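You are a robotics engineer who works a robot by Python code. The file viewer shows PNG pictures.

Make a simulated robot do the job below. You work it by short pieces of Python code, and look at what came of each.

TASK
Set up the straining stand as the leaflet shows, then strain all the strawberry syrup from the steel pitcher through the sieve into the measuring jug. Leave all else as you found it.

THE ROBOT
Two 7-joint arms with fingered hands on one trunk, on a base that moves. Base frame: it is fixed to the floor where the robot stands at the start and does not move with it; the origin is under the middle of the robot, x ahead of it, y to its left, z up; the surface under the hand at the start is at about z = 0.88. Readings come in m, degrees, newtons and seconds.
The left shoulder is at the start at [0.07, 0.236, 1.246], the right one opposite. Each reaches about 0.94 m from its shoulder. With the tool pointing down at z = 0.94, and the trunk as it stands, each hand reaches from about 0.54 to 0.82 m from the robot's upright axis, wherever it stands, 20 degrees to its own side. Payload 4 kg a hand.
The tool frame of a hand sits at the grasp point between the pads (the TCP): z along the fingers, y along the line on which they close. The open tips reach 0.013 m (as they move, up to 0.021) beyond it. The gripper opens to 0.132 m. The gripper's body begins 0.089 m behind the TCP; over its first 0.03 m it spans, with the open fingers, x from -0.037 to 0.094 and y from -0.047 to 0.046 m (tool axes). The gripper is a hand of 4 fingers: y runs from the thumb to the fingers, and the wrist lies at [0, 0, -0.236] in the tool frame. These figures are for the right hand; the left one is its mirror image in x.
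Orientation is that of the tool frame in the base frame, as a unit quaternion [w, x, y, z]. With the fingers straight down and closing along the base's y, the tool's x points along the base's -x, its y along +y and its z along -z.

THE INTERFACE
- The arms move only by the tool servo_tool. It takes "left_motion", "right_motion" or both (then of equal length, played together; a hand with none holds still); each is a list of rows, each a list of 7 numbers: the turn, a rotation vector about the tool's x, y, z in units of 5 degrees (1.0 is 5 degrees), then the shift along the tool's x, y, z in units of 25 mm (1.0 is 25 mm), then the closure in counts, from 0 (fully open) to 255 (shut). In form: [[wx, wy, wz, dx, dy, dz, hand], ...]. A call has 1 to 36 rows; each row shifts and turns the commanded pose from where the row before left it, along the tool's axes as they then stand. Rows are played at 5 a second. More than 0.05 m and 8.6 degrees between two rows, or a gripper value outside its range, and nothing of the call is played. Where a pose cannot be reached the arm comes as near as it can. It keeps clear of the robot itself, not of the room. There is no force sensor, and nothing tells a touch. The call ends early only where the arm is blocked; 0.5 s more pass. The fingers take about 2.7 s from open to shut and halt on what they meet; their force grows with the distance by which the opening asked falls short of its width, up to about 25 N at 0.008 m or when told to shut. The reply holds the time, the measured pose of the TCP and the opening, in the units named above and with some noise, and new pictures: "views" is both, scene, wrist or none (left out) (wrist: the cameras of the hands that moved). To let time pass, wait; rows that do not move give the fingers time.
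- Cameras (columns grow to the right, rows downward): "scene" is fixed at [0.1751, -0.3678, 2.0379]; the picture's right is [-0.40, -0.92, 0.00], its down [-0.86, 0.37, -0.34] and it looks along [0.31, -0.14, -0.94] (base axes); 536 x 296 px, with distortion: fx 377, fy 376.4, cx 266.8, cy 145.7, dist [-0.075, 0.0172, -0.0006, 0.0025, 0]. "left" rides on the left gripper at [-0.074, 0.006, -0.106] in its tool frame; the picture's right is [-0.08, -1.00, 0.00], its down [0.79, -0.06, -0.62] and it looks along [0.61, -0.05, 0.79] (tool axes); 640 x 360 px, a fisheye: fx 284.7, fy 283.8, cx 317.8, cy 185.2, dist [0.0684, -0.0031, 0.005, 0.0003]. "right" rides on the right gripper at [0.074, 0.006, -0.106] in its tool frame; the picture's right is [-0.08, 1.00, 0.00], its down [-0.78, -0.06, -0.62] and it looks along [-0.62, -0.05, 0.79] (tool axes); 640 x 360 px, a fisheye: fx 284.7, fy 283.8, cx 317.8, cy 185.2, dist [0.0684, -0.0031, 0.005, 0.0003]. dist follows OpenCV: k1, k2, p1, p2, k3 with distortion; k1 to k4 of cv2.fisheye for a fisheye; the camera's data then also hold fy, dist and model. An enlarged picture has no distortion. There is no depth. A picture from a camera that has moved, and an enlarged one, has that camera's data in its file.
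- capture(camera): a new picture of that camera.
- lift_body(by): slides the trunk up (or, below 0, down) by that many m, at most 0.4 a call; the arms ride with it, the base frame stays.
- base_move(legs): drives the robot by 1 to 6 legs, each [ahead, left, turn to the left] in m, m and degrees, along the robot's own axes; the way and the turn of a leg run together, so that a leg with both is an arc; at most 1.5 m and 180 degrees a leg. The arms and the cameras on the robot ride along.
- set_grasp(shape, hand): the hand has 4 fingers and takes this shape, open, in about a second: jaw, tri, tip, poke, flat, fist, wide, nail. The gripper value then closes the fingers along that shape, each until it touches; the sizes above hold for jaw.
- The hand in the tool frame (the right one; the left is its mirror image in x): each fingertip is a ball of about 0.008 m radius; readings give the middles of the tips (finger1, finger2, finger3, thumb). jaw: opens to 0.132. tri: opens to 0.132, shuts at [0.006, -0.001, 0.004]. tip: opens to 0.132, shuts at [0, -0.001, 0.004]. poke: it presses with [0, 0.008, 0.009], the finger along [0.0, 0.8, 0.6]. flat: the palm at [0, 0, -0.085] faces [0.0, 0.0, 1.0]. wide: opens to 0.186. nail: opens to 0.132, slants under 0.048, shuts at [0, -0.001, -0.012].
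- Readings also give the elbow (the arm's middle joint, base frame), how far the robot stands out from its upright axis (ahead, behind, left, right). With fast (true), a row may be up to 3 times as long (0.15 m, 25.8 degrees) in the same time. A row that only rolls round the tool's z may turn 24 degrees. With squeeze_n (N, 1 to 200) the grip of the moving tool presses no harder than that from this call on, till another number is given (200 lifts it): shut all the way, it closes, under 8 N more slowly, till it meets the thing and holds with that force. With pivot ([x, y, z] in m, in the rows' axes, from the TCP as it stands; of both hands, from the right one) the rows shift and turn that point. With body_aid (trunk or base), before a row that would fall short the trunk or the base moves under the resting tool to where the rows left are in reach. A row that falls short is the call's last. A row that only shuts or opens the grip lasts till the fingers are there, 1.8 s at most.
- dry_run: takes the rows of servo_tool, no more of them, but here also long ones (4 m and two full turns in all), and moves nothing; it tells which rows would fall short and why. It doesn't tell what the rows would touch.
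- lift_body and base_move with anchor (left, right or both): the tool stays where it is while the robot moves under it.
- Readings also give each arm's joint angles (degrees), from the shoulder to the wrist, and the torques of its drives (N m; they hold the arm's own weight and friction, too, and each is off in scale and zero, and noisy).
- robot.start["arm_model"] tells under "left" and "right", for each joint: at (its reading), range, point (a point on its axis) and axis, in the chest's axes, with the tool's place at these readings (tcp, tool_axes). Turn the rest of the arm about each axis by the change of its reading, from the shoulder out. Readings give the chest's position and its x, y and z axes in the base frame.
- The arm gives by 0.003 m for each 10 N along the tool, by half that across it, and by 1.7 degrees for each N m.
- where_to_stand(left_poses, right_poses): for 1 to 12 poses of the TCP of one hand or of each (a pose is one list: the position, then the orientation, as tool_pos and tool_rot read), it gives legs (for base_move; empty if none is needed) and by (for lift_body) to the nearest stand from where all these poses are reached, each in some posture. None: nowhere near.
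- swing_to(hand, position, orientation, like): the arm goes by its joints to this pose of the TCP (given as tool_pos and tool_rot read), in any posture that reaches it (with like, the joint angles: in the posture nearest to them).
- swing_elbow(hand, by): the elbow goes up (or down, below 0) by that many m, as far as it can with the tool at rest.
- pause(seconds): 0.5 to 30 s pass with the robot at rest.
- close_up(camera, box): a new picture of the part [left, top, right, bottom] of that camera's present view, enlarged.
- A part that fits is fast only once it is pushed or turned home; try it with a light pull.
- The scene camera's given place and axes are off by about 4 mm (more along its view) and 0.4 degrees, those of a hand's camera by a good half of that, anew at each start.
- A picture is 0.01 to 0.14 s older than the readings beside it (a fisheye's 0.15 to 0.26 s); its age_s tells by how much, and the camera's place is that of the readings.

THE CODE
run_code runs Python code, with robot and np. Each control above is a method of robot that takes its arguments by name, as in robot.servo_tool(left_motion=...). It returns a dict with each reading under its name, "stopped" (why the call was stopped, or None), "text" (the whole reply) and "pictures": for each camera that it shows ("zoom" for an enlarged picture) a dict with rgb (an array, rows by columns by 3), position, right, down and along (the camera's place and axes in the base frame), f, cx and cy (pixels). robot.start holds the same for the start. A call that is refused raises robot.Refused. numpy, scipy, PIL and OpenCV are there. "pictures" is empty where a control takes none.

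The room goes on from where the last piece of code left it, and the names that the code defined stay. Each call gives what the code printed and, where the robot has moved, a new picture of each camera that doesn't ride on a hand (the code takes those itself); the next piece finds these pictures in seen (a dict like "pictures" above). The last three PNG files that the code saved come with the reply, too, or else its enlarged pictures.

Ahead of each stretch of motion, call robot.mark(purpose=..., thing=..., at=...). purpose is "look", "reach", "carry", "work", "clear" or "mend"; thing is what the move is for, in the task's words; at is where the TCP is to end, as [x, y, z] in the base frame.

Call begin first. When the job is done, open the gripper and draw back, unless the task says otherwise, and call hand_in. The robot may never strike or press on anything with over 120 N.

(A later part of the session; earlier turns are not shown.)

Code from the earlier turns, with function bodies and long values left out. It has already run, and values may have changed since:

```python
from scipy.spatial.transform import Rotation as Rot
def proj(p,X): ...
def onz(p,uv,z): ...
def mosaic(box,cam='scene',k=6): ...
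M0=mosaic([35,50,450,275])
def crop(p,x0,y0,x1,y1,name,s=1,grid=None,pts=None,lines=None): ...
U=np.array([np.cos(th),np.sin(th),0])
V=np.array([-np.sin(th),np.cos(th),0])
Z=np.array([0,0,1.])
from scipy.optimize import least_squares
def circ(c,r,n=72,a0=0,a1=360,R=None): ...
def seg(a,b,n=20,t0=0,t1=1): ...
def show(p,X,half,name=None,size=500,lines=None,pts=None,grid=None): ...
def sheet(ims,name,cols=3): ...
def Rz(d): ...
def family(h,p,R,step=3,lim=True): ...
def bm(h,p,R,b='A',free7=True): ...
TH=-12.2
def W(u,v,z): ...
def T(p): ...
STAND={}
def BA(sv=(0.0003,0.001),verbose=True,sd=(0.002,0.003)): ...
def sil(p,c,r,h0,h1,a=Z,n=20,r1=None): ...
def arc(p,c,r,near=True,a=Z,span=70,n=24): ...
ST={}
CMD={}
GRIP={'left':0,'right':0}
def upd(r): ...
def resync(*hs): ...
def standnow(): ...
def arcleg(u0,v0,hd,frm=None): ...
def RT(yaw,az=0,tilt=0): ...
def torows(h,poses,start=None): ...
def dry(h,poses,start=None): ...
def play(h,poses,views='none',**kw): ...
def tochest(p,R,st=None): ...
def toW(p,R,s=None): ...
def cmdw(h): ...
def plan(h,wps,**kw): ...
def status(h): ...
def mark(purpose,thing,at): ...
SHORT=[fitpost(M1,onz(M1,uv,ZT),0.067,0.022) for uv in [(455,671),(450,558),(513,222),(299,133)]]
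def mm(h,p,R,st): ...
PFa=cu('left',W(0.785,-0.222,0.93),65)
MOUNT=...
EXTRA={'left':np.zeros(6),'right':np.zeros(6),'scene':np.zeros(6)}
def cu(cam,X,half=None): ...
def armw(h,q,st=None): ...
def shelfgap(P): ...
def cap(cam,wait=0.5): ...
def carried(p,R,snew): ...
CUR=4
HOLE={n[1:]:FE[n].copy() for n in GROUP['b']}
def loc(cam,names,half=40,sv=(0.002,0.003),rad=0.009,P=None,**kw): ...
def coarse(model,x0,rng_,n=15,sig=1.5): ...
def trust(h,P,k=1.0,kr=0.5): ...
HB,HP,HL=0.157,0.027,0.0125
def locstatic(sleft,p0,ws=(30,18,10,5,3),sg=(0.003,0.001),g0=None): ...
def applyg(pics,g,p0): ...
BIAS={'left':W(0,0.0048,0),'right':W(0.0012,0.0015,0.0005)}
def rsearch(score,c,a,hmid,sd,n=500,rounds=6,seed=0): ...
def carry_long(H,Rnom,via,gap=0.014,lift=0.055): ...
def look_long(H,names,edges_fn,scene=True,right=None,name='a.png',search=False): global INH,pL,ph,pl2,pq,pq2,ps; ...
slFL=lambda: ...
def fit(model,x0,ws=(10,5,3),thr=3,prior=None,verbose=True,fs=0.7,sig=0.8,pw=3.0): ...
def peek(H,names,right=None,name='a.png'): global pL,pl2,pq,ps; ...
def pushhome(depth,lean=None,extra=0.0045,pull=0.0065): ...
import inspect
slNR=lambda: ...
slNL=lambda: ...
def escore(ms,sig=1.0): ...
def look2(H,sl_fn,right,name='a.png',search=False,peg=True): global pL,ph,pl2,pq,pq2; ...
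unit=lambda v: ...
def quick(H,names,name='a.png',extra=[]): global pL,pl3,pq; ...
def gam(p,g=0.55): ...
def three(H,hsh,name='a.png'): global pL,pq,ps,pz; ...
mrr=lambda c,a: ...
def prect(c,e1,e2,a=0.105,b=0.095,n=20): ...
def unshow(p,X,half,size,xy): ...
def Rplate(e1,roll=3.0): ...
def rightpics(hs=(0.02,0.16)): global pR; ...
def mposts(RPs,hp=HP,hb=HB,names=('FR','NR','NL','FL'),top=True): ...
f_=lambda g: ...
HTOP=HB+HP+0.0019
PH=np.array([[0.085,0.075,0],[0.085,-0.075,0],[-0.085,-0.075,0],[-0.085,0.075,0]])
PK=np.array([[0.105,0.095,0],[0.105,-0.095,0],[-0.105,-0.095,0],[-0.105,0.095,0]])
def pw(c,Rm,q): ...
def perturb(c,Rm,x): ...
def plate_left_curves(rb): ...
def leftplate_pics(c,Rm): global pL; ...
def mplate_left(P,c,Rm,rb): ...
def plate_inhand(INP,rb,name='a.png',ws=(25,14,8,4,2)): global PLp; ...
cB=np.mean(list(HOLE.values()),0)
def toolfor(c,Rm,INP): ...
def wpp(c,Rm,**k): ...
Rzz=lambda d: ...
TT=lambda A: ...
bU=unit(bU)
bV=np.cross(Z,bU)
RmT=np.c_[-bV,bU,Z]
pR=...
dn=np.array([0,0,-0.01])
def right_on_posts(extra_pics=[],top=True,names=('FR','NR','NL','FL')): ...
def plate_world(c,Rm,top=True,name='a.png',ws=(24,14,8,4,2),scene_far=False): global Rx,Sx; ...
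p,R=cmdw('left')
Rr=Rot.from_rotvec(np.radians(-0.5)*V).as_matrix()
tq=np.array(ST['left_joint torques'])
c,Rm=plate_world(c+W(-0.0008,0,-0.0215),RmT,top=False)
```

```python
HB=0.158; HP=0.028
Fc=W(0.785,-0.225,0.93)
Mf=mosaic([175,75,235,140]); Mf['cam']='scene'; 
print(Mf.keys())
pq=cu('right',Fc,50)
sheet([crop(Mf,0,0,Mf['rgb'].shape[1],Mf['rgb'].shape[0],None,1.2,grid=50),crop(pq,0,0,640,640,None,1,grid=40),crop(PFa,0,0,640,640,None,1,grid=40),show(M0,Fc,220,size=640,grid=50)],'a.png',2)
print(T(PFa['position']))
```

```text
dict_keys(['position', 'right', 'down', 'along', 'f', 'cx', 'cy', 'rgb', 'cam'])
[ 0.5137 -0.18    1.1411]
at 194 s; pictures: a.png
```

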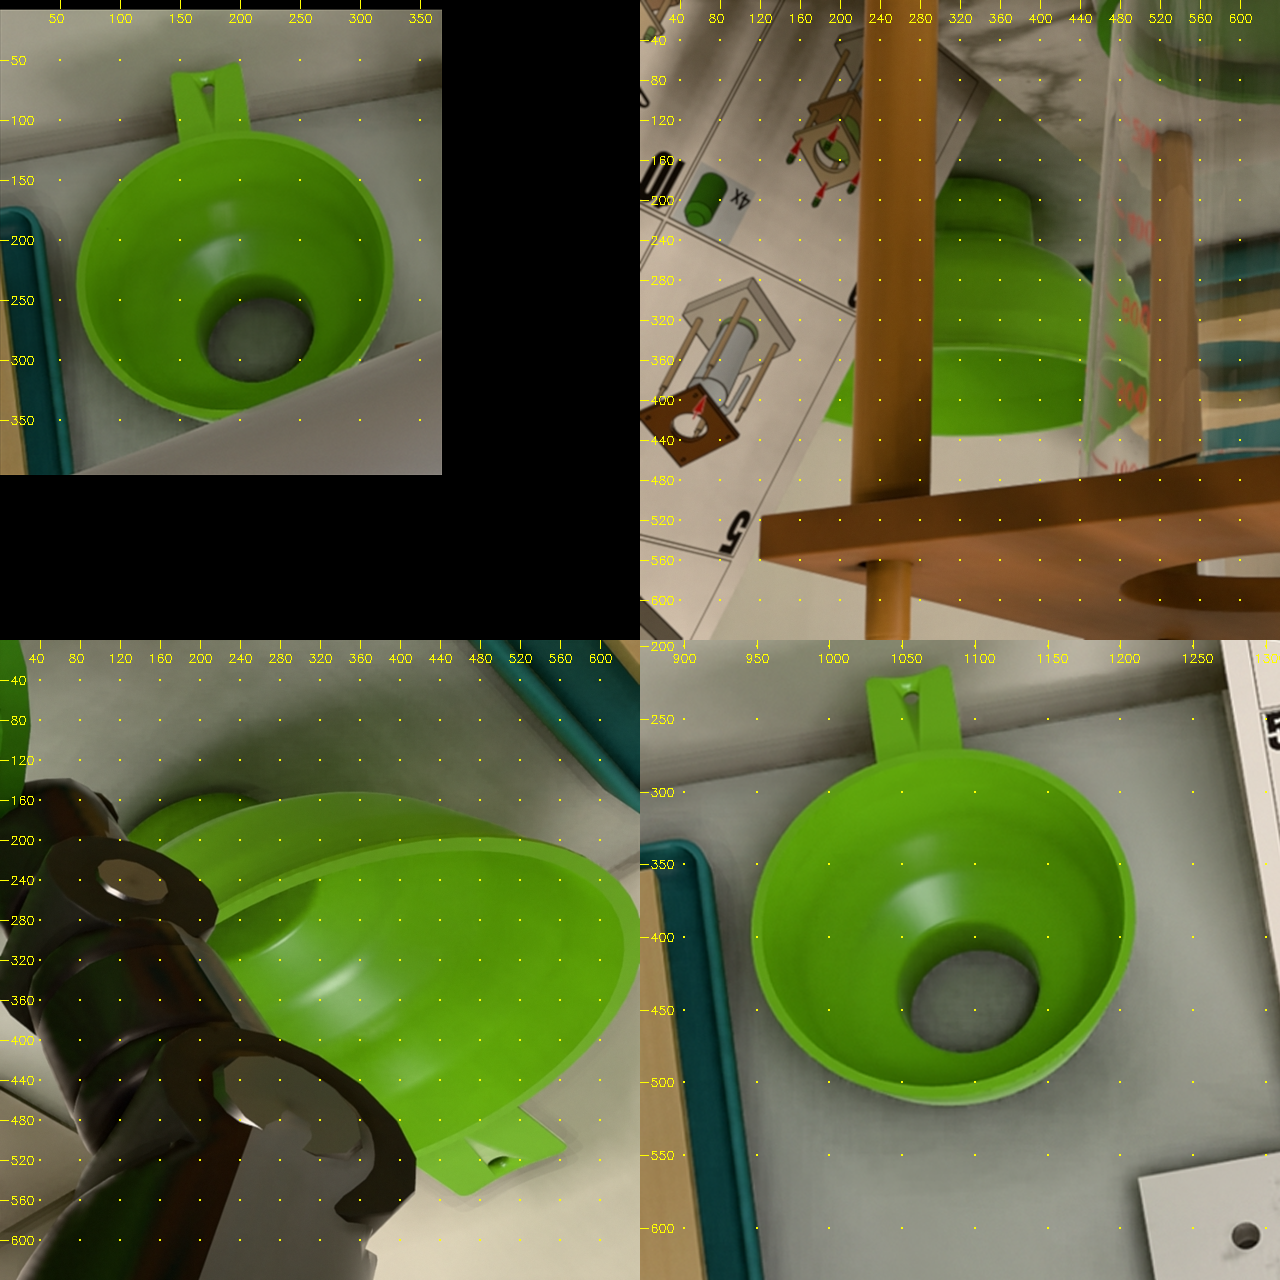

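```python
ex,RPs=right_on_posts([(Fc,50)],top=False); pq=ex[0]
# rim points picked in the scene mosaic
rimpx=np.array([[946,400],[1080,271],[1211,385],[1000,292],[1170,300],[975,470]])
for z in (0.95,0.96,0.97):
    Q=np.array([onz(M0,q,z) for q in rimpx]); s=least_squares(lambda x:np.linalg.norm(Q[:,:2]-x[:2],axis=1)-x[2],[*Fc[:2],0.07]); print(z,T(np.r_[s.x[:2],z]),s.x[2], proj(pq,arc(pq,np.r_[s.x[:2],z],s.x[2],False,Z,1,1)),proj(PFa,arc(PFa,np.r_[s.x[:2],z],s.x[2],False,Z,1,1)))
def mrim(x):
    c=np.array(x[:3]); r=x[3]
    return [(M0,arc(M0,c,r,False,Z,110,60),'g'),(pq,arc(pq,c,r,False,Z,40,30),'g'),(PFa,arc(PFa,c,r,False,Z,8,8),'g')][:2]+[(PFa,circ(c,r,30,-100+TH+130,-100+TH+170),'g')]
Q=np.array([onz(M0,q,0.96) for q in rimpx]); s=least_squares(lambda x:np.linalg.norm(Q[:,:2]-x[:2],axis=1)-x[2],[*Fc[:2],0.07])
x=fit(mrim,np.r_[s.x[:2],0.96,s.x[2]],(20,12,6,3),thr=1.5); FC=x[:3].copy(); FRr=x[3]; print(T(FC),FRr)
Lf=[circ(FC,FRr),circ(FC-0.022*Z,FRr-0.003),circ(FC-0.04*Z,0.055),circ(np.r_[FC[:2],0.905],0.028),circ(np.r_[FC[:2],0.881],0.027)]
sheet([crop(pq,0,0,640,640,None,1,grid=40,lines=Lf),crop(PFa,0,0,640,640,None,1,grid=40,lines=Lf),show(M0,Fc,220,size=640,grid=50,lines=Lf)],'a.png',2)
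print([T(onz(M0,q,FC[2])) for q in ([1025,222],[1081,213],[1032,280],[1091,270])])
```

```text
fit n=219/272 med=0.34 in=0.89 [-0.0006 -0.0017  0.0007  0.001   0.0016 -0.0014]
0.95 [ 0.7938 -0.2223  0.95  ] 0.06991625620731147 [[304.483  415.0174]] [[415.5028 484.8151]]
0.96 [ 0.7888 -0.2232  0.96  ] 0.06927199843559954 [[314.4126 435.2423]] [[423.4719 507.0229]]
0.97 [ 0.7838 -0.2241  0.97  ] 0.06862774211463797 [[324.4896 455.7841]] [[431.9363 530.6922]]
  fit n=92/120 med=0.29 in=0.86 [ 0.7228 -0.3851  0.961   0.069 ]
[ 0.7879 -0.2236  0.961 ] 0.06902749978230201
[array([ 0.8906, -0.2087,  0.961 ]), array([ 0.8903, -0.239 ,  0.961 ]), array([ 0.855 , -0.2079,  0.961 ]), array([ 0.855 , -0.2396,  0.961 ])]
at 194 s; pictures: a.png
```

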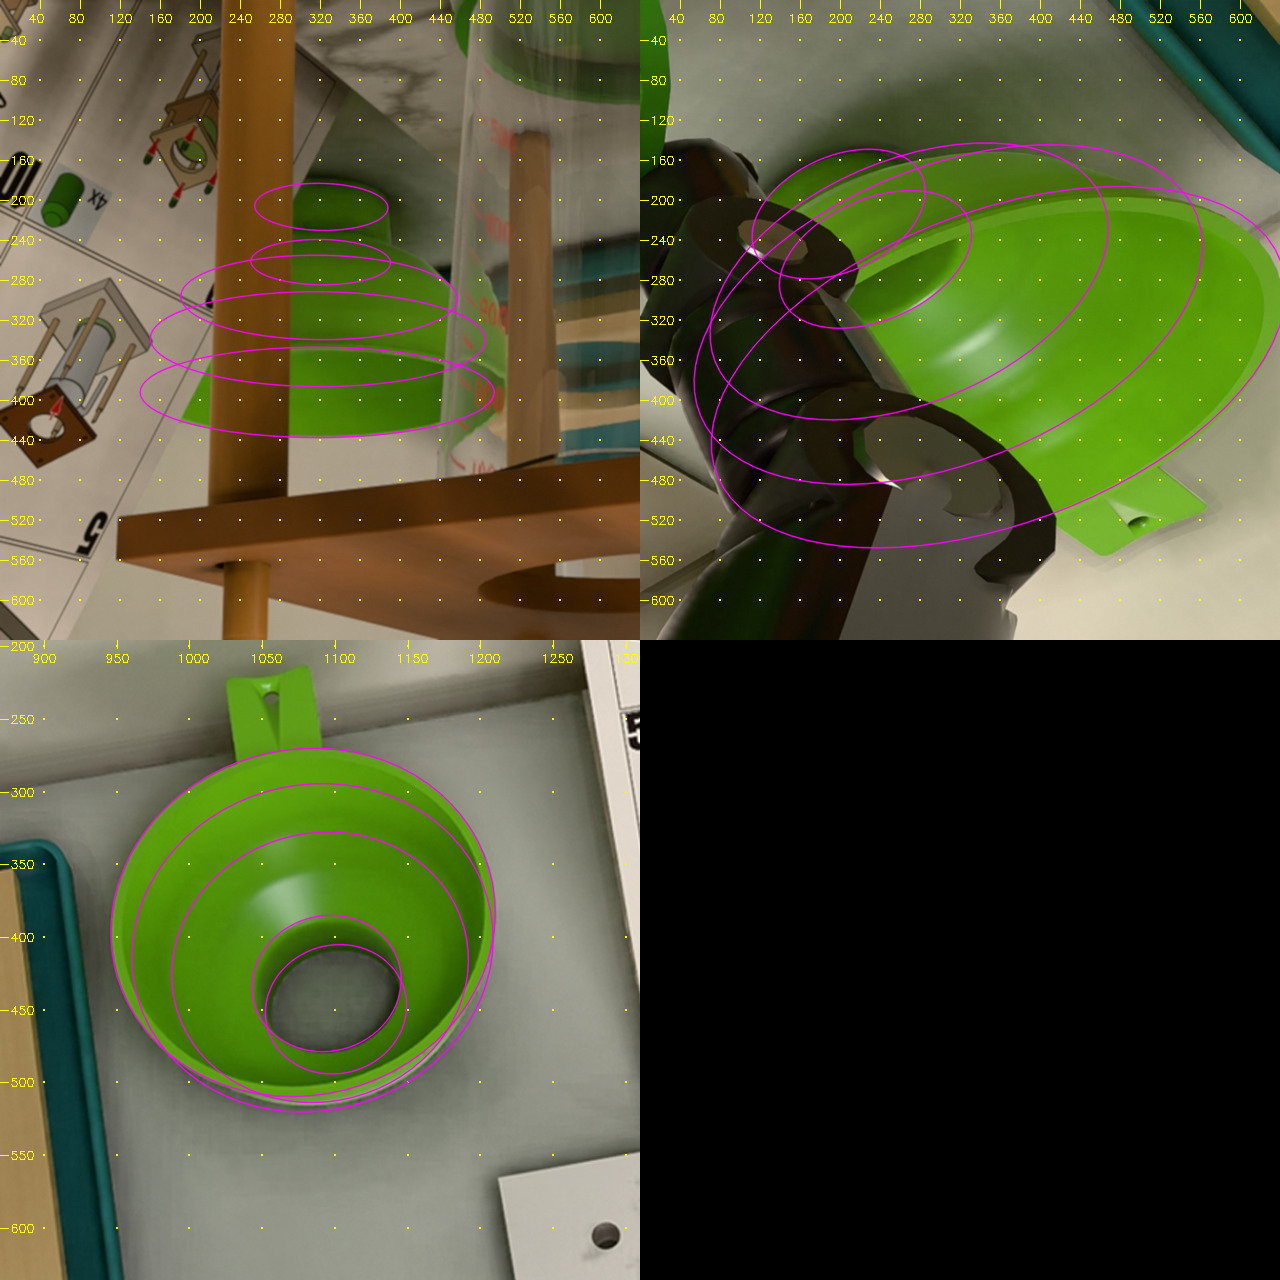

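```python
def ev(h,p,R,st):
    m,q=bm(h,*tochest(p,R,st),'A',free7=False)
    if q is None: return '  --  '
    return '%2d/%3d/%4d'%(m,1000*shelfgap(armw(h,q,st)[2]),q[6])
def away(p,st,h='left'):
    s=1 if h=='left' else -1
    sh=W(st[0],st[1],0)+Rz(st[2]+TH)@np.array([0.067,s*0.236,0]); d=T(p-sh); return np.degrees(np.arctan2(d[1],d[0]))
jobs=[('funnel pick',FC-0.008*Z,150),('funnel up',W(0.72,-0.2,1.10),170),('funnel over',cB*[1,1,0]+1.19*Z,240),('funnel put',cB*[1,1,0]+1.11*Z,240),
 ('S2',SHORT[2]+0.056*Z,180),('S3',SHORT[3]+0.056*Z,180),('S0',SHORT[0]+0.056*Z,150),('light',W(0.75,-0.099,0.91),180),('light up',W(0.62,-0.12,1.2),150),('light put',W(0.513,-0.395,1.19),90),
 ('cap far',W(0.693,0.107,0.905),180),('cap rack',W(0.634,0.2255,0.905),180),('FL top',HOLE['FL']+0.29*Z,130),('FR top',HOLE['FR']+0.29*Z,160),('NL top',HOLE['NL']+0.29*Z,130),('NR top',HOLE['NR']+0.29*Z,160)]
for st in (standnow(),np.array([0.03,-0.28,-15,1.4555]),np.array([0.03,-0.36,-5,1.4555])):
    print(st)
    for nm,p,y in jobs:
        az=away(p,st); print('  %-12s az %4d'%(nm,az),[ev('left',p,RT(y,az,tl),st) for tl in (0,8,16,24)])
```

```text
[ 0.0235 -0.4605  4.1     1.4565]
  funnel pick  az    0 ['  --  ', '  --  ', '  --  ', '18/200/   9']
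  funnel up    az    1 ['10/ 52/  17', '22/ 47/  29', '27/ 63/  33', '30/ 89/  35']
  funnel over  az  -18 ['21/ 66/ 134', '24/ 93/ 138', '27/122/ 141', '29/152/ 143']
  funnel put   az  -18 ['22/ 91/ 131', '26/114/ 135', '27/138/ 137', '29/165/ 138']
  S2           az   29 ['  --  ', ' 1/233/  23', '24/233/  11', '38/255/   6']
  S3           az   33 ['  --  ', '  --  ', '  --  ', '  --  ']
  S0           az   45 ['29/322/ -26', '33/340/ -25', '39/362/ -25', '46/388/ -26']
  light        az   10 ['  --  ', '  --  ', '  --  ', '22/240/  29']
  light up     az   10 ['14/ 31/   9', '16/ 65/  14', '20/ 95/  18', '20/127/  20']
  light put    az  -21 ['24/134/  -4', '25/162/   0', '26/193/   3', '20/221/   3']
  cap far      az   27 ['  --  ', '  --  ', '  --  ', '14/274/  21']
  cap rack     az   38 ['  --  ', '  --  ', '  --  ', ' 0/316/  29']
  FL top       az   -8 ['16/  0/   3', '21/ 29/   9', '25/ 59/  14', '26/ 88/  17']
  FR top       az  -23 [' 2/ 17/  54', '14/ 29/  42', '22/ 56/  51', '27/ 84/  56']
  NL top       az  -11 ['22/127/  27', '21/157/  30', '22/189/  33', '17/221/  35']
  NR top       az  -30 ['21/126/  69', '26/153/  74', '29/182/  78', '28/211/  80']
[  0.03    -0.28   -15.       1.4555]
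  funnel pick  az  -13 ['  --  ', '15/149/  21', '33/151/  17', '40/170/  15']
  funnel up    az  -13 ['18/ 39/  48', '22/ 41/  53', '25/ 56/  56', '27/ 78/  56']
  funnel over  az  -36 ['20/ 66/ 150', '18/ 88/ 153', '16/107/ 155', '15/126/ 156']
  funnel put   az  -36 ['21/ 93/ 150', '20/106/ 152', '20/119/ 152', '20/128/ 152']
  S2           az   19 ['28/199/  27', '33/218/  29', '38/235/  29', '44/260/  27']
  S3           az   26 ['-2/216/  29', '23/209/  15', '38/238/  14', '45/266/  14']
  S0           az   38 ['  --  ', '  --  ', '  --  ', '  --  ']
  light        az   -2 ['16/176/  41', '32/176/  39', '37/191/  39', '44/216/  36']
  light up     az   -6 ['14/ 34/  38', '13/ 65/  42', '15/ 94/  45', '14/120/  47']
  light put    az  -42 ['24/133/  15', '26/157/  20', '27/174/  23', '23/153/  23']
  cap far      az   18 ['30/201/  21', '35/221/  24', '41/247/  24', '48/274/  23']
  cap rack     az   31 ['32/264/  11', '37/287/  14', '44/309/  15', '52/329/  15']
  FL top       az  -25 ['18/  1/  26', '21/ 25/  30', '24/ 50/  35', '26/ 73/  36']
  FR top       az  -38 [' 2/ 17/  57', '16/ 30/  57', '24/ 50/  66', '30/ 69/  71']
  NL top       az  -33 ['21/127/  51', '24/153/  56', '19/167/  57', '13/167/  60']
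  NR top       az  -48 ['18/126/  81', '23/147/  87', '27/170/  92', '31/173/  95']
[ 0.03   -0.36   -5.      1.4555]
  funnel pick  az   -7 ['  --  ', '  --  ', '21/165/  15', '36/181/   9']
  funnel up    az   -6 ['18/ 42/  38', '23/ 44/  44', '26/ 60/  47', '29/ 83/  47']
  funnel over  az  -29 ['23/ 66/ 144', '23/ 91/ 149', '21/118/ 150', '20/137/ 150']
  funnel put   az  -29 ['23/ 93/ 143', '25/111/ 146', '24/132/ 147', '24/152/ 146']
  S2           az   23 ['27/197/  14', '32/216/  18', '37/233/  18', '43/259/  17']
  S3           az   29 ['  --  ', '  --  ', ' 4/230/  26', '24/242/  14']
  S0           az   41 [' 3/325/ -10', '  --  ', '  --  ', '  --  ']
  light        az    2 ['  --  ', '16/194/  38', '33/204/  32', '44/231/  27']
  light up     az    1 ['15/ 34/  26', '17/ 66/  30', '18/ 96/  33', '19/126/  36']
  light put    az  -33 ['25/133/   8', '26/159/  12', '27/187/  15', '21/199/  15']
  cap far      az   22 ['  --  ', '22/218/  20', '37/244/  15', '46/277/  12']
  cap rack     az   34 ['  --  ', '21/266/  11', '36/295/   6', '46/324/   5']
  FL top       az  -18 ['18/  1/  17', '22/ 29/  23', '24/ 55/  26', '26/ 81/  29']
  FR top       az  -32 [' 2/ 17/  62', '13/ 28/  50', '22/ 52/  59', '27/ 74/  63']
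  NL top       az  -24 ['23/127/  42', '24/155/  45', '19/185/  48', '14/212/  50']
  NR top       az  -41 ['17/126/  77', '23/150/  81', '27/175/  86', '30/199/  89']
at 194 s; pictures: none, as the robot has not moved
```

```python
jobs2=[('funnel',FC-0.008*Z,150,(12,)),('S0',SHORT[0]+0.056*Z,150,(-15,0,15)),('S0up',SHORT[0]+0.13*Z,150,(-15,0,15)),('S1',SHORT[1]+0.056*Z,150,(-15,0,15)),('S1up',SHORT[1]+0.13*Z,150,(-15,0,15)),('S3',SHORT[3]+0.056*Z,180,(15,)),('light',W(0.75,-0.099,0.91),180,(0,)),('capR',W(0.634,0.2255,0.905),180,(10,)),('cap0',W(0.521,0.163,0.905),180,(0,10)),('FRtop',HOLE['FR']+0.29*Z,160,(12,))]
print([j[0] for j in jobs2])
for v0 in (-0.40,-0.34,-0.28,-0.22):
    for hd in (-25,-15,-5,5,15):
        st=np.array([0.03,v0,hd,1.4555]); print(v0,hd,[round(max(mm('left',p,RT(y,away(p,st),tl),st)[0] for tl in tls)) for nm,p,y,tls in jobs2])
```

```text
['funnel', 'S0', 'S0up', 'S1', 'S1up', 'S3', 'light', 'capR', 'cap0', 'FRtop']
-0.4 -25 [33, -5, -5, -5, -5, 16, 30, 31, -5, 21]
-0.4 -15 [33, -5, -5, 25, -5, 5, 15, 25, 21, 24]
-0.4 -5 [14, 24, 13, 30, 17, -5, -5, 14, 39, 24]
-0.4 5 [-5, 37, 20, 36, 28, -5, -5, -5, 36, 9]
-0.4 15 [-5, 36, 28, 36, 29, -5, -5, -5, 35, -5]
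-0.34 -25 [33, -5, -5, -5, -5, 33, 30, 10, -5, 22]
-0.34 -15 [32, -5, -5, 26, -5, 25, 17, 40, 24, 24]
-0.34 -5 [7, 23, 14, 30, 19, 10, -5, 31, 39, 15]
-0.34 5 [-5, 36, 25, 35, 27, -5, -5, 15, 36, -5]
-0.34 15 [-5, 35, 28, 35, 29, -5, -5, -5, 35, -5]
-0.28 -25 [33, -5, -5, -5, -5, 42, 29, 3, -5, 24]
-0.28 -15 [26, -5, -5, 24, -5, 37, 16, 40, 35, 20]
-0.28 -5 [-5, 29, 16, 36, 20, 25, -5, 37, 38, 1]
-0.28 5 [-5, 34, 25, 34, 26, 0, -5, 29, 35, -5]
-0.28 15 [-5, 33, 27, 34, 29, -5, -5, 7, 34, -5]
-0.22 -25 [32, -5, -5, -5, -5, 40, 29, 5, -5, 24]
-0.22 -15 [17, 9, -5, 23, 12, 38, 12, 39, 41, 7]
-0.22 -5 [-5, 28, 17, 33, 24, 34, -5, 36, 37, -5]
-0.22 5 [-5, 30, 21, 34, 25, 16, -5, 35, 34, -5]
-0.22 15 [-5, 33, 25, 34, 27, -5, -5, 21, 34, -5]
at 194 s; pictures: none, as the robot has not moved
```

```python
st=np.array([0.03,-0.36,-15,1.4555])
p=SHORT[0]+0.056*Z
Q=family('left',*tochest(p,RT(150,0,0),st)); print(Q[::max(1,len(Q)//12)].round(0))
for st in (np.array([0.03,-0.36,-15,1.4555]),np.array([0.03,-0.36,-11,1.4555]),np.array([0.03,-0.33,-10,1.4555]),np.array([0.03,-0.30,-10,1.4555])):
  print(st,[round(max(mm('left',p,RT(y,away(p,st),tl),st)[0] for tl in tls)) for nm,p,y,tls in jobs2])
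  for dz in (0.056,0.10):
    p=SHORT[0]+dz*Z
    print('  ',dz,[(az,tl,round(mm('left',p,RT(150,az,tl),st)[0])) for az in (90,135,180,225,270) for tl in (10,20)])
```

```text
[[  -0.    4.   59.  102.    8. -106. -172.]
 [   4.    2.   67.  102.  -12. -106. -160.]
 [  10.    1.   75.  101.  -33. -107. -148.]
 [  16.    2.   83.   99.  -54. -110. -136.]
 [ -39.   59.   30.   94.  -79.  -24.  -31.]
 [ 169.   80.  136.  101.  -34.    0.   -7.]
 [ 109.   43.  143.  102.   23.    3.   26.]
 [  95.   30.  134.  100.   43.   -3.   38.]
 [  78.   18.  120.   97.   65.  -14.   50.]
 [ -10.   19.   36.   97.   67. -113.  155.]
 [  -7.   12.   45.  100.   45. -108.  167.]
 [  52.   96.  -98.  100.  -45.   -3.  -13.]
 [ -33.  106.  -31.  102.  -24.    3.   -1.]
 [ -53.  121.  -29.  102.   -3.    5.   11.]]
[  0.03    -0.36   -15.       1.4555] [32, -5, -5, 25, -5, 19, 17, 35, 20, 24]
   0.056 [(90, 10, -5), (90, 20, -5), (135, 10, -5), (135, 20, 8), (180, 10, -5), (180, 20, 17), (225, 10, -5), (225, 20, -5), (270, 10, -5), (270, 20, -5)]
   0.1 [(90, 10, -5), (90, 20, -5), (135, 10, -5), (135, 20, -5), (180, 10, -5), (180, 20, -5), (225, 10, -5), (225, 20, -5), (270, 10, -5), (270, 20, -5)]
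[  0.03    -0.36   -11.       1.4555] [26, -5, -5, 24, 12, 14, 6, 32, 34, 25]
   0.056 [(90, 10, -5), (90, 20, -5), (135, 10, -5), (135, 20, 16), (180, 10, -5), (180, 20, 18), (225, 10, -5), (225, 20, 23), (270, 10, -5), (270, 20, -5)]
   0.1 [(90, 10, -5), (90, 20, -5), (135, 10, -5), (135, 20, 10), (180, 10, -5), (180, 20, 12), (225, 10, -5), (225, 20, -5), (270, 10, -5), (270, 20, -5)]
[  0.03    -0.33   -10.       1.4555] [21, 13, -5, 23, 14, 21, 3, 37, 41, 21]
   0.056 [(90, 10, -5), (90, 20, 21), (135, 10, 16), (135, 20, 15), (180, 10, 20), (180, 20, 17), (225, 10, -5), (225, 20, 23), (270, 10, -5), (270, 20, -5)]
   0.1 [(90, 10, -5), (90, 20, -5), (135, 10, -5), (135, 20, 11), (180, 10, -5), (180, 20, 12), (225, 10, -5), (225, 20, -5), (270, 10, -5), (270, 20, -5)]
[  0.03    -0.3    -10.       1.4555] [17, 25, -5, 24, 13, 27, 2, 38, 40, 16]
   0.056 [(90, 10, 4), (90, 20, 20), (135, 10, 23), (135, 20, 16), (180, 10, 24), (180, 20, 17), (225, 10, -5), (225, 20, 25), (270, 10, -5), (270, 20, -5)]
   0.1 [(90, 10, -5), (90, 20, 11), (135, 10, -5), (135, 20, 11), (180, 10, -5), (180, 20, 12), (225, 10, -5), (225, 20, -5), (270, 10, -5), (270, 20, -5)]
at 194 s; pictures: none, as the robot has not moved
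```

```python
mark('work','dark plate',cmdw('left')[0]-0.003*Z)
play('left',plan('left',[dict(d=-0.003*Z,v=0.002)])); print((np.array(ST['left_joint torques'])-tq).round(1))
play('left',plan('left',[dict(d=0.0075*Z,v=0.004)])); print((np.array(ST['left_joint torques'])-tq).round(1))
c2,Rm2=plate_world(c,Rm,top=False)
```

```text
left t=195.5 T [ 0.5205 -0.3987  1.0747] err mm [ 0.4 -4.2  4.3] deg [-0.02 -0.4   0.16] open 0.0398 q [100.6, 10.1, -117.5, 92.3, -64.4, 12.5, -11.9] chest z 1.4563 stopped None
[-5.9 -0.1 -2.5  0.7  0.   0.1 -0.1]
left t=196.6 T [ 0.5186 -0.3999  1.0793] err mm [-1.5 -5.4  1.4] deg [-0.05 -0.08  0.16] open 0.0398 q [101.0, 10.3, -117.2, 92.8, -64.8, 12.8, -11.7] chest z 1.4561 stopped None
[ 1.1 -0.8 -0.5  0.5 -0.3  0.4  0. ]
  fit n=222/272 med=0.38 in=0.89 [-0.0009 -0.0017  0.0007  0.0009  0.0007 -0.0014]
  fit n=261/308 med=0.29 in=0.86 [-0.0003 -0.0001  0.0015  0.0045  0.0109 -0.0011]
FR hole bottom - peg top [  0.5  -0.5 -27.3]
NR hole bottom - peg top [  0.6  -0.2 -25.7]
NL hole bottom - peg top [  0.9  -0.3 -25.5]
FL hole bottom - peg top [  0.8  -0.6 -27.2]
lean [ 0.66 -0.04]
at 197 s; pictures: scene, a.png
```

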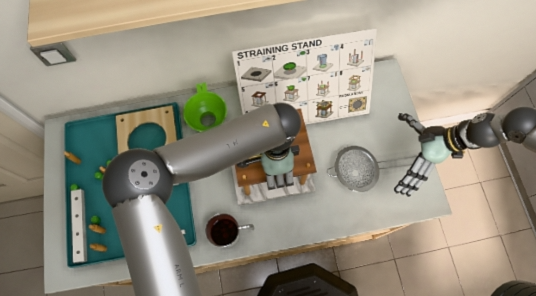

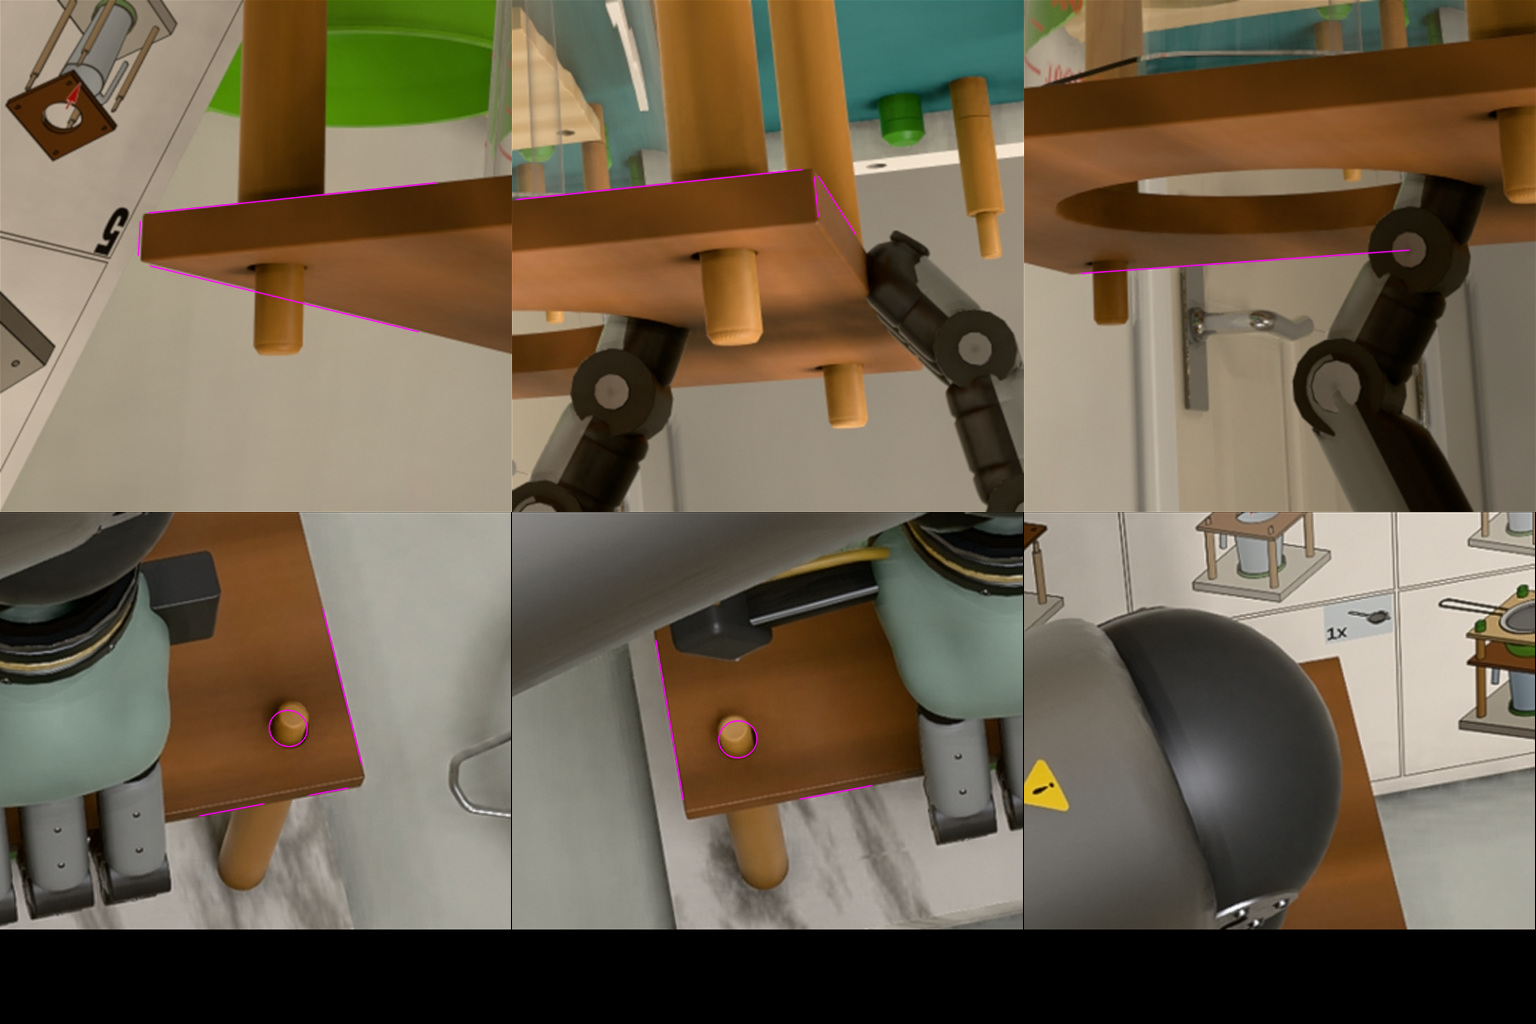

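```python
SB=np.array([0.025,-0.32,-9.0,1.4555])
print([(j[0],round(max(mm('left',j[1],RT(j[2],away(j[1],SB),tl),SB)[0] for tl in j[3]))) for j in jobs2])
print(ST['stands out'] if 'stands out' in ST else [k for k in ST.keys()])
for yaw,tl,pp_ in ((74,34,W(0.478,-0.715,1.175)),(72,36,W(0.478,-0.715,1.175)),(70,38,W(0.478,-0.71,1.18))):
    Rr=RT(yaw,yaw,tl); cam=pp_+Rr@MOUNT['right'][0]; al=Rr@np.array([-0.62,-0.05,0.79])
    pc,Rc=carried(pp_,Rr,SB); print(T(cam),T(al),ev('right',pp_,Rr,SB),mm('right',pp_,Rr,SB)[1].round(0),'pre',T(pc))
print(T(cmdw('right')[0]),ST['right_joint angles'])
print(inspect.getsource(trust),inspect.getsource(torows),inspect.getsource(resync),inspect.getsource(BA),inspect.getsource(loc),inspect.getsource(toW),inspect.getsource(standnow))
```

```text
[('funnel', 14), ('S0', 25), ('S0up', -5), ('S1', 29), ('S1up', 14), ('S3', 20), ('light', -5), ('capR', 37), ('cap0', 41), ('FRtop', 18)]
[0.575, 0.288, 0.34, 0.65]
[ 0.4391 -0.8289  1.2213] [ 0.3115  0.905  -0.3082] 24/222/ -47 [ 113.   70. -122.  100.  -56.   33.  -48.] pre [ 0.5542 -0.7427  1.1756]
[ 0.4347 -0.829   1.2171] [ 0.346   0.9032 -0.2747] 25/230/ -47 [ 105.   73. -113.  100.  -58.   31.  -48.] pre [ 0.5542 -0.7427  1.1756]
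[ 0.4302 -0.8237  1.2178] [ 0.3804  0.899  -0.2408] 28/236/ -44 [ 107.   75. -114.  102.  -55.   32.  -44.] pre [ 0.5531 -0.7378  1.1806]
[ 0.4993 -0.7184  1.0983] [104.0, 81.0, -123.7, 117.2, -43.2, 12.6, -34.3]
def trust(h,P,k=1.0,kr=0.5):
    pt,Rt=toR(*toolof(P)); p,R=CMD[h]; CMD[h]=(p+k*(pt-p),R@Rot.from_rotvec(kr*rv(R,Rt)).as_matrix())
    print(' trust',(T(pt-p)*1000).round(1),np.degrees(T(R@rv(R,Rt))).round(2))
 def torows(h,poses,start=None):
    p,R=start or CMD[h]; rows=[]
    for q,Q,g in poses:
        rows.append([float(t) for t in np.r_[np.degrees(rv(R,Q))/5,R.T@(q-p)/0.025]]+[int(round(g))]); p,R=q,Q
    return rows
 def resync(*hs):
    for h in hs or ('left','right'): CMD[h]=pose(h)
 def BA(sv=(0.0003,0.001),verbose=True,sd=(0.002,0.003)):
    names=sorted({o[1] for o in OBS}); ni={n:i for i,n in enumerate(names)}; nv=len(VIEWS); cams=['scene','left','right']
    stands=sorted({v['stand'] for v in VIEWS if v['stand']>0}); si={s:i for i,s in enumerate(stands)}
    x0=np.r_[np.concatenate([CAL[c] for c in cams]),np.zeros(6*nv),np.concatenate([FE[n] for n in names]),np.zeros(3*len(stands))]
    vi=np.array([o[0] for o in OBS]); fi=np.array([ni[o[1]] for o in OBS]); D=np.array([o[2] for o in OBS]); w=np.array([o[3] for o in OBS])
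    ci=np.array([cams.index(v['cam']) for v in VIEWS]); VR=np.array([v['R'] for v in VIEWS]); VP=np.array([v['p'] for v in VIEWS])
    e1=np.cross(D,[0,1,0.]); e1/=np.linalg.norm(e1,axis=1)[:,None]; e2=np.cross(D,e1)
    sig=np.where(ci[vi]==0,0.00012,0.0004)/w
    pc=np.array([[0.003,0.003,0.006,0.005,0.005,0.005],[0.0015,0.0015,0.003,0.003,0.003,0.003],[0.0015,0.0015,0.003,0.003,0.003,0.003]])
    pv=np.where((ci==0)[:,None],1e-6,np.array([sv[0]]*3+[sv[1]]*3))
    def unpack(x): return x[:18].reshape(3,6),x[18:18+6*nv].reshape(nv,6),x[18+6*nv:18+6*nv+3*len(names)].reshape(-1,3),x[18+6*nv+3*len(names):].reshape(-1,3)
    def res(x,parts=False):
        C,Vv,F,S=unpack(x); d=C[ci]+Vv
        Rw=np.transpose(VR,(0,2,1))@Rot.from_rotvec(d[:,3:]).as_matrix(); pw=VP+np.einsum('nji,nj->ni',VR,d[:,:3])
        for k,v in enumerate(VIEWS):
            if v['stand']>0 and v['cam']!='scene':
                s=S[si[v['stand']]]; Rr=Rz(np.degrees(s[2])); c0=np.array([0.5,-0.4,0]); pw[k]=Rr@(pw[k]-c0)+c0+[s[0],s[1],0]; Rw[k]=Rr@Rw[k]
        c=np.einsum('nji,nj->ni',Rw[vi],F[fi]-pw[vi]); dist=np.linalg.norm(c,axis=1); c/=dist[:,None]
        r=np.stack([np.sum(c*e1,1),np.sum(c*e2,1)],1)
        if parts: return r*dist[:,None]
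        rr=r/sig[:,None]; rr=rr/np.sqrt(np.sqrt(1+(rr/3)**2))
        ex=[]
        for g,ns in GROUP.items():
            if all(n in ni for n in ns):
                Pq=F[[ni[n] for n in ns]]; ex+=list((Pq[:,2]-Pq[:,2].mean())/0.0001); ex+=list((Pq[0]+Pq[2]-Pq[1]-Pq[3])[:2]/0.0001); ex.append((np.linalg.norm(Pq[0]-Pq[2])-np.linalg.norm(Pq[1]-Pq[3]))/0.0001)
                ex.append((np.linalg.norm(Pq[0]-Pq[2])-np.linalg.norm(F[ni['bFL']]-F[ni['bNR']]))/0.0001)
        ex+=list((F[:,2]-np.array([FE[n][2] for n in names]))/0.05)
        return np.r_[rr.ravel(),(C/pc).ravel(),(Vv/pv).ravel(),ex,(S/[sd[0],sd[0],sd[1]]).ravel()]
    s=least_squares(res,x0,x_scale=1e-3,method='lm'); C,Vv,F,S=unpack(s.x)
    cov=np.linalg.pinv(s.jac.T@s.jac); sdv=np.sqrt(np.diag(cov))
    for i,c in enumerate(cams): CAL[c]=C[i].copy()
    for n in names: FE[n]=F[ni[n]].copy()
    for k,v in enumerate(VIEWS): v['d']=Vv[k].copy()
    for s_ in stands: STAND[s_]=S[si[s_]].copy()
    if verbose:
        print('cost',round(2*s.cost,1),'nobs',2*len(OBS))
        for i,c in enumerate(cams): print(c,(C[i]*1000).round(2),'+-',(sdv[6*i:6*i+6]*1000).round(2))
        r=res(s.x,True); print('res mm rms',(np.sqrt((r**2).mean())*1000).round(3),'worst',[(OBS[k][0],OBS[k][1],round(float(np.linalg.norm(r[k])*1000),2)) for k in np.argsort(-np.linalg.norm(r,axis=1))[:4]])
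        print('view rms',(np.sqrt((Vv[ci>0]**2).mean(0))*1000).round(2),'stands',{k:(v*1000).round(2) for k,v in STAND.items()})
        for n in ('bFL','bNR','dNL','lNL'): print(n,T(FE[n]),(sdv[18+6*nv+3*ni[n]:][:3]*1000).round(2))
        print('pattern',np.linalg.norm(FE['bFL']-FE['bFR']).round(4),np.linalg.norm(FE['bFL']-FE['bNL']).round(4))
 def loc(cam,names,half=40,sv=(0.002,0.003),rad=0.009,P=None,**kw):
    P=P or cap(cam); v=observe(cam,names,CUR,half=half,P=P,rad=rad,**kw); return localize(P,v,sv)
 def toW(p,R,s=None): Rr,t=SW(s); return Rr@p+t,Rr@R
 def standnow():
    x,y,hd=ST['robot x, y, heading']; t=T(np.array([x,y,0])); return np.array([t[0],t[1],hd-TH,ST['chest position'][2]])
at 197 s; pictures: none, as the robot has not moved
```

```python
def play2(PL_,PR_,**kw):
    n=max(len(PL_),len(PR_)); PL_=PL_+[PL_[-1]]*(n-len(PL_)); PR_=PR_+[PR_[-1]]*(n-len(PR_))
    for i in range(0,n,36):
        a,b=PL_[i:i+36],PR_[i:i+36]; r=upd(robot.servo_tool(left_motion=torows('left',a),right_motion=torows('right',b),views='none',**kw))
        for h,ch in (('left',a),('right',b)): CMD[h]=(ch[-1][0].copy(),ch[-1][1].copy()); GRIP[h]=int(round(ch[-1][2]))
        if r['stopped']: print('STOPPED',r['stopped']); resync(); break
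    status('left'); status('right'); return r
SB=np.array([0.027,-0.325,-10.0,1.4555])
pc,Rc=carried(W(0.478,-0.715,1.175),RT(72,72,36),SB)
PR_=plan('right',[dict(p=pc,R=Rc,v=0.02,w=4)]); r=dry('right',PR_)
mark('clear','dark plate',cmdw('left')[0]+0.07*Z)
p,R=CMD['left']; p1=p-0.003*Z
play('left',[(p-0.0015*Z,R,255),(p1,R,255),(p1,R,255),(p1,R,165),(p1,R,140)])
PL_=plan('left',[dict(d=0.03*Z,v=0.02,b=0.01),dict(d=W(0.01,0.02,0.05),R=RT(115,315,4),v=0.025,g=100)])
if 'every row' in r['text']:
    play2(PL_,PR_)
    print(arcleg(*SB[:3]))
```

```text
every row is in reach
left t=198.5 T [ 0.5195 -0.3986  1.0765] err mm [-0.6 -4.1  1.6] deg [-0.05 -0.08  0.16] open 0.0586 q [100.8, 10.2, -117.4, 92.5, -64.7, 12.7, -11.9] chest z 1.4562 stopped None
left t=201.0 T [ 0.5289 -0.3784  1.1545] err mm [-1.2 -3.9 -0.4] deg [-0.04  0.15 -0.  ] open 0.0783 q [107.4, 19.3, -110.0, 102.5, -69.3, 10.7, 13.8] chest z 1.4522 stopped None
right t=201.0 T [ 0.556  -0.7292  1.1748] err mm [ 0.1 -0.2 -0.8] deg [ 0.2  -0.11 -0.13] open 0.1857 q [113.9, 71.3, -122.6, 102.6, -53.3, 32.2, -43.8] chest z 1.4522 stopped None
[-0.003443280805049743, 0.1358900444062821, -14.1]
at 201 s; pictures: scene
```

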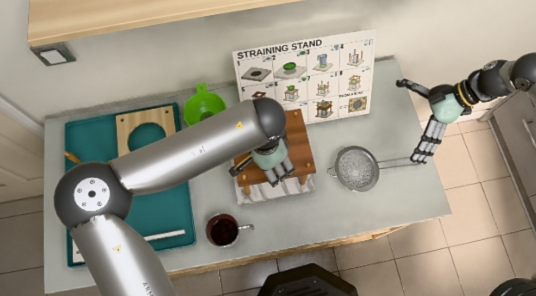

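```python
mark('reach','funnel',FC)
r=upd(robot.base_move(legs=[arcleg(*SB[:3])])); print(r['stopped']); resync(); CUR+=1; STAND[CUR]=STAND[CUR-1].copy(); print(standnow(),STAND[CUR],BIAS)
status('left'); status('right')
EXTRA['left']=np.zeros(6); EXTRA['right']=np.zeros(6)
pL=cap('left'); pR=cap('right',0)
Lp=[seg(HOLE[n],HOLE[n]+HTOP*Z) for n in HOLE]+prect(cB+0.168*Z,-bV,bU)
sheet([crop(pL,0,0,640,360,None,1.6,lines=Lp),crop(pR,0,0,640,360,None,1.6,lines=Lp)],'b.png',1)
```

```text
None
[  0.0217  -0.3246 -10.3      1.451 ] [-0.0019 -0.0027 -0.0007] {'left': array([0.001 , 0.0047, 0.    ]), 'right': array([0.0015, 0.0012, 0.0005])}
left t=202.9 T [ 0.5394 -0.3714  1.1548] err mm [0. 0. 0.] deg [0. 0. 0.] open 0.0783 q [107.4, 19.3, -110.1, 102.4, -69.3, 10.7, 13.8] chest z 1.451 stopped None
right t=202.9 T [ 0.4772 -0.7188  1.1758] err mm [0. 0. 0.] deg [0. 0. 0.] open 0.1857 q [113.8, 71.3, -122.6, 102.6, -53.3, 32.2, -43.9] chest z 1.451 stopped None
at 203 s; pictures: scene, b.png
```

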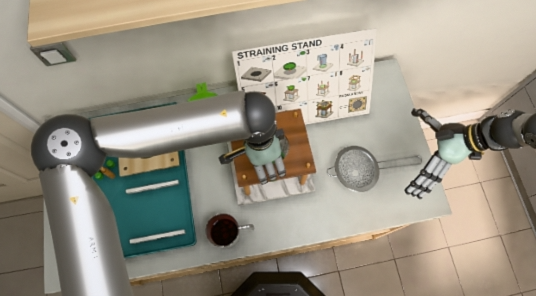

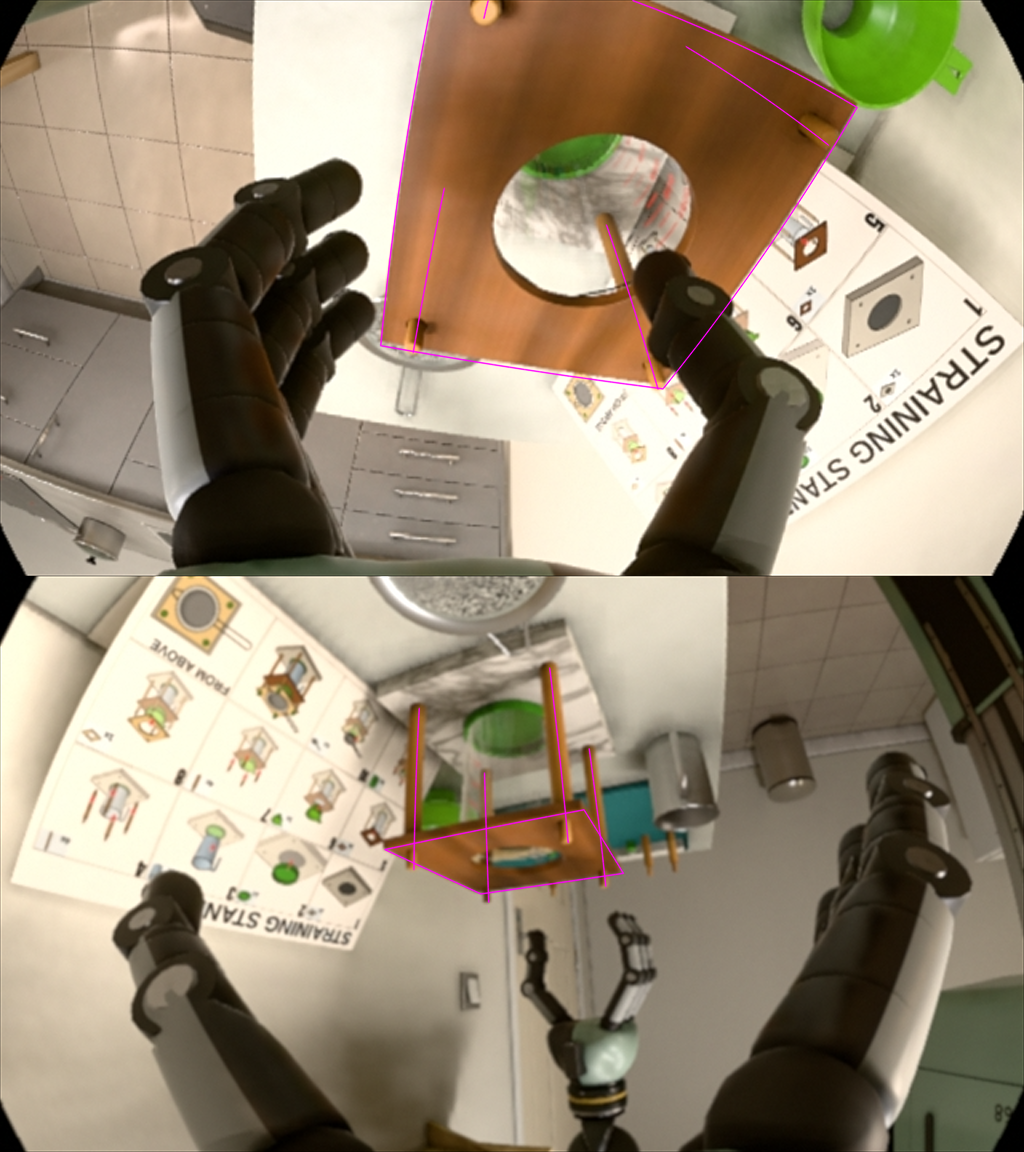

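```python
def Cyl(c,r,h0,h1,a=Z,ch=0.0,bot=True,top=True,use=True): return dict(t='cyl',c=np.array(c,float),a=unit(a),r=r,h0=h0,h1=h1,ch=ch,bot=bot,top=top,use=use)
def Box(c,Rm,half,hole=0.0,use=True): return dict(t='box',c=np.array(c,float),R=Rm,half=np.array(half),hole=hole,use=use)
def inside(pr,X,e=0.0004):
    d=X-pr['c']
    if pr['t']=='cyl':
        h=d@pr['a']; return (h>pr['h0']+e)&(h<pr['h1']-max(e,pr['ch']))&(np.linalg.norm(d-h[...,None]*pr['a'],axis=-1)<pr['r']-e)
    q=d@pr['R']; return (np.abs(q)<pr['half']-e).all(-1)&(np.hypot(q[...,0],q[...,1])>pr['hole']+(e if pr['hole'] else -1))
def vis(pos,pts,prims,grow=[]):
    d=pos-pts; D=np.linalg.norm(d,axis=1,keepdims=True); s=np.r_[np.arange(0.0008,0.03,0.001),np.arange(0.03,0.33,0.003)]
    X=pts[:,None]+(d/D)[:,None]*np.minimum(s[None,:],D-0.01)[...,None]; ok=np.ones(len(pts),bool)
    for pr in prims: ok&=~inside(pr,X).any(1)
    return ok
def curves(pr,p):
    out=[]
    if pr['t']=='cyl':
        c,a,r,h0,h1,ch=[pr[k] for k in ('c','a','r','h0','h1','ch')]; n=int(np.clip((h1-h0)/0.0012,8,60))
        out+=sil(p,c,r,h0+0.001,h1-ch-0.0007,a,n=n); d=p['position']-c-h1*a; el=np.arctan2(d@a,np.linalg.norm(d-a*(d@a)))
        if pr['top']:
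            if el>np.pi/4 or ch==0: out.append(arc(p,c+(h1-ch-0.0001)*a,r-0.0001,el<0,a,75,20))
            else: out.append(arc(p,c+h1*a,r-ch,el<0,a,55,14))
        if pr['bot']: out.append(arc(p,c+(h0+0.0002)*a,r-0.0001,(p['position']-c-h0*a)@a>0,a,75,20))
    else:
        hx,hy,hz=pr['half']; K=np.array([[hx,hy,0],[hx,-hy,0],[-hx,-hy,0],[-hx,hy,0]]); w=lambda q:pw(pr['c'],pr['R'],q)
        for i in range(4):
            for z in (hz,-hz): out.append(w(seg(K[i]+[0,0,z],K[(i+1)%4]+[0,0,z],70,0.01,0.99)))
            out.append(w(seg(K[i]+[0,0,hz],K[i]-[0,0,hz],7,0.15,0.85)))
    return out
def selection(pics,prims,occ,margin=12):
    """which stretches of which outlines each picture shows"""
    sel=[]
    for p in pics:
        Hh,Ww=p['rgb'].shape[:2]
        for i,pr in enumerate(prims):
            if not pr['use']: continue
            for j,cv in enumerate(curves(pr,p)):
                q=proj(p,cv); ok=((cv-p['position'])@p['along']>0.02)&(q[:,0]>margin)&(q[:,0]<Ww-margin)&(q[:,1]>margin)&(q[:,1]<Hh-margin)
                if ok.sum()<4: continue
                ok[ok]=vis(p['position'],cv[ok],occ)
                e=np.flatnonzero(np.diff(np.r_[0,ok,0])).reshape(-1,2)
                for a_,b_ in e:
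                    a_+=(a_>0); b_-=(b_<len(ok))
                    if b_-a_>=4: sel.append((p,i,j,a_,b_))
    return sel
def build(sel,prims,G=None):
    cache={}; m=[]
    for p,i,j,a_,b_ in sel:
        k=(id(p),i)
        if k not in cache: cache[k]=curves(prims[i],p)
        cv=cache[k][j][a_:b_]; m.append((p,cv if G is None else G(cv)))
    return m
ZD=cB[2]+0.168
DARK=Box(cB*[1,1,0]+(ZD-0.005)*Z+0.0008*U,RmT,[0.105,0.095,0.005],0.0505)
POSTS=[Cyl(HOLE[n],0.009,0,HB,top=False) for n in HOLE]; PEGS={n:Cyl(HOLE[n],0.005,0.168,HB+HP,ch=0.001,bot=False) for n in HOLE}
JUG=Cyl(cB,0.059,0.0,0.15,use=False)
def world(): return POSTS+list(PEGS.values())+[DARK,JUG]
def over(p,md,size=None): return crop(p,0,0,p['rgb'].shape[1],p['rgb'].shape[0],None,size/p['rgb'].shape[1] if size else 1,lines=[m[1] for m in md if m[0] is p])
# the plate's resting pose from the scene camera
Sx=[cu('scene',pw(DARK['c'],RmT,q)) for q in ([0.075,-0.07,0],[-0.075,-0.07,0],[0.08,0.07,0])]
sel=selection(Sx,[DARK],world())
fD=lambda x:Box(DARK['c']+W(x[0],x[1],0),Rzz(np.degrees(x[2]))@DARK['R'],DARK['half'],0.0505)
x=fit(lambda x:build(sel,[fD(x)]),np.zeros(3),(4,3,2),thr=1.5); DARK=fD(x); print(T(DARK['c']-cB))
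def locgen(cam,targets,prims,occ=None,rng_=0.008,sg=(0.004,0.003),ws=(14,9,5,3),P=None,more=[],name=None):
    P=P or cap(cam); pics=[cu(cam,X,h) for X,h in targets]; ex=[cu(cam,X,h) for X,h in more]; p0=P['position'].copy(); sl=build(selection(pics,prims,occ or prims),prims)
    e1,e2=P['right'],P['down']
    x=coarse(lambda x:[(m[0],m[1]+x[0]*e1+x[1]*e2) for m in sl],[0,0],rng_,int(2*rng_/0.0006)|1,sig=2.5)
    g=locstatic(sl,p0,ws=ws,sg=sg,g0=np.r_[x[0]*e1+x[1]*e2,0,0,0]); applyg([P]+pics+ex,g,p0)
    print(' ',cam,'camera shift',(T(-g[:3])*1000).round(1),np.degrees(T(-g[3:])).round(2))
    ims=[over(p,sl,400) for p in pics]
    if name: sheet(ims,name,4)
    return P,pics,ex,g,ims
pR,picsR,_,gR,i1=locgen('right',[(HOLE['NR']+0.02*Z,30),(HOLE['FR']+0.02*Z,30),(HOLE['NR']+0.168*Z,36),(HOLE['FR']+0.168*Z,36)],world())
pL,picsL,_,gL,i2=locgen('left',[(HOLE['NL']+0.168*Z+0.02*W(0,-1,0),40),(HOLE['NR']+0.168*Z,40),(HOLE['FL']+0.168*Z,40),(HOLE['FR']+0.168*Z,40)],world())
sheet(i1+i2+[over(p,build(sel,[DARK]),400) for p in Sx],'a.png',4)
```

```text
fit n=335/387 med=0.42 in=0.75 [-0.0001 -0.     -0.0023]
[ 0.0007 -0.      0.163 ]
  fit n=677/712 med=0.61 in=0.74 [ 0.0012 -0.001   0.0014 -0.0008  0.0026  0.0008]
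  right camera shift [-1.4  0.7 -1.4] [ 0.07 -0.14 -0.04]
  fit n=260/336 med=0.50 in=0.75 [ 0.0012  0.0021 -0.0003  0.0003  0.0017 -0.0017]
  left camera shift [-0.7 -2.3  0.3] [ 0.   -0.1   0.09]
at 203 s; pictures: a.png
```

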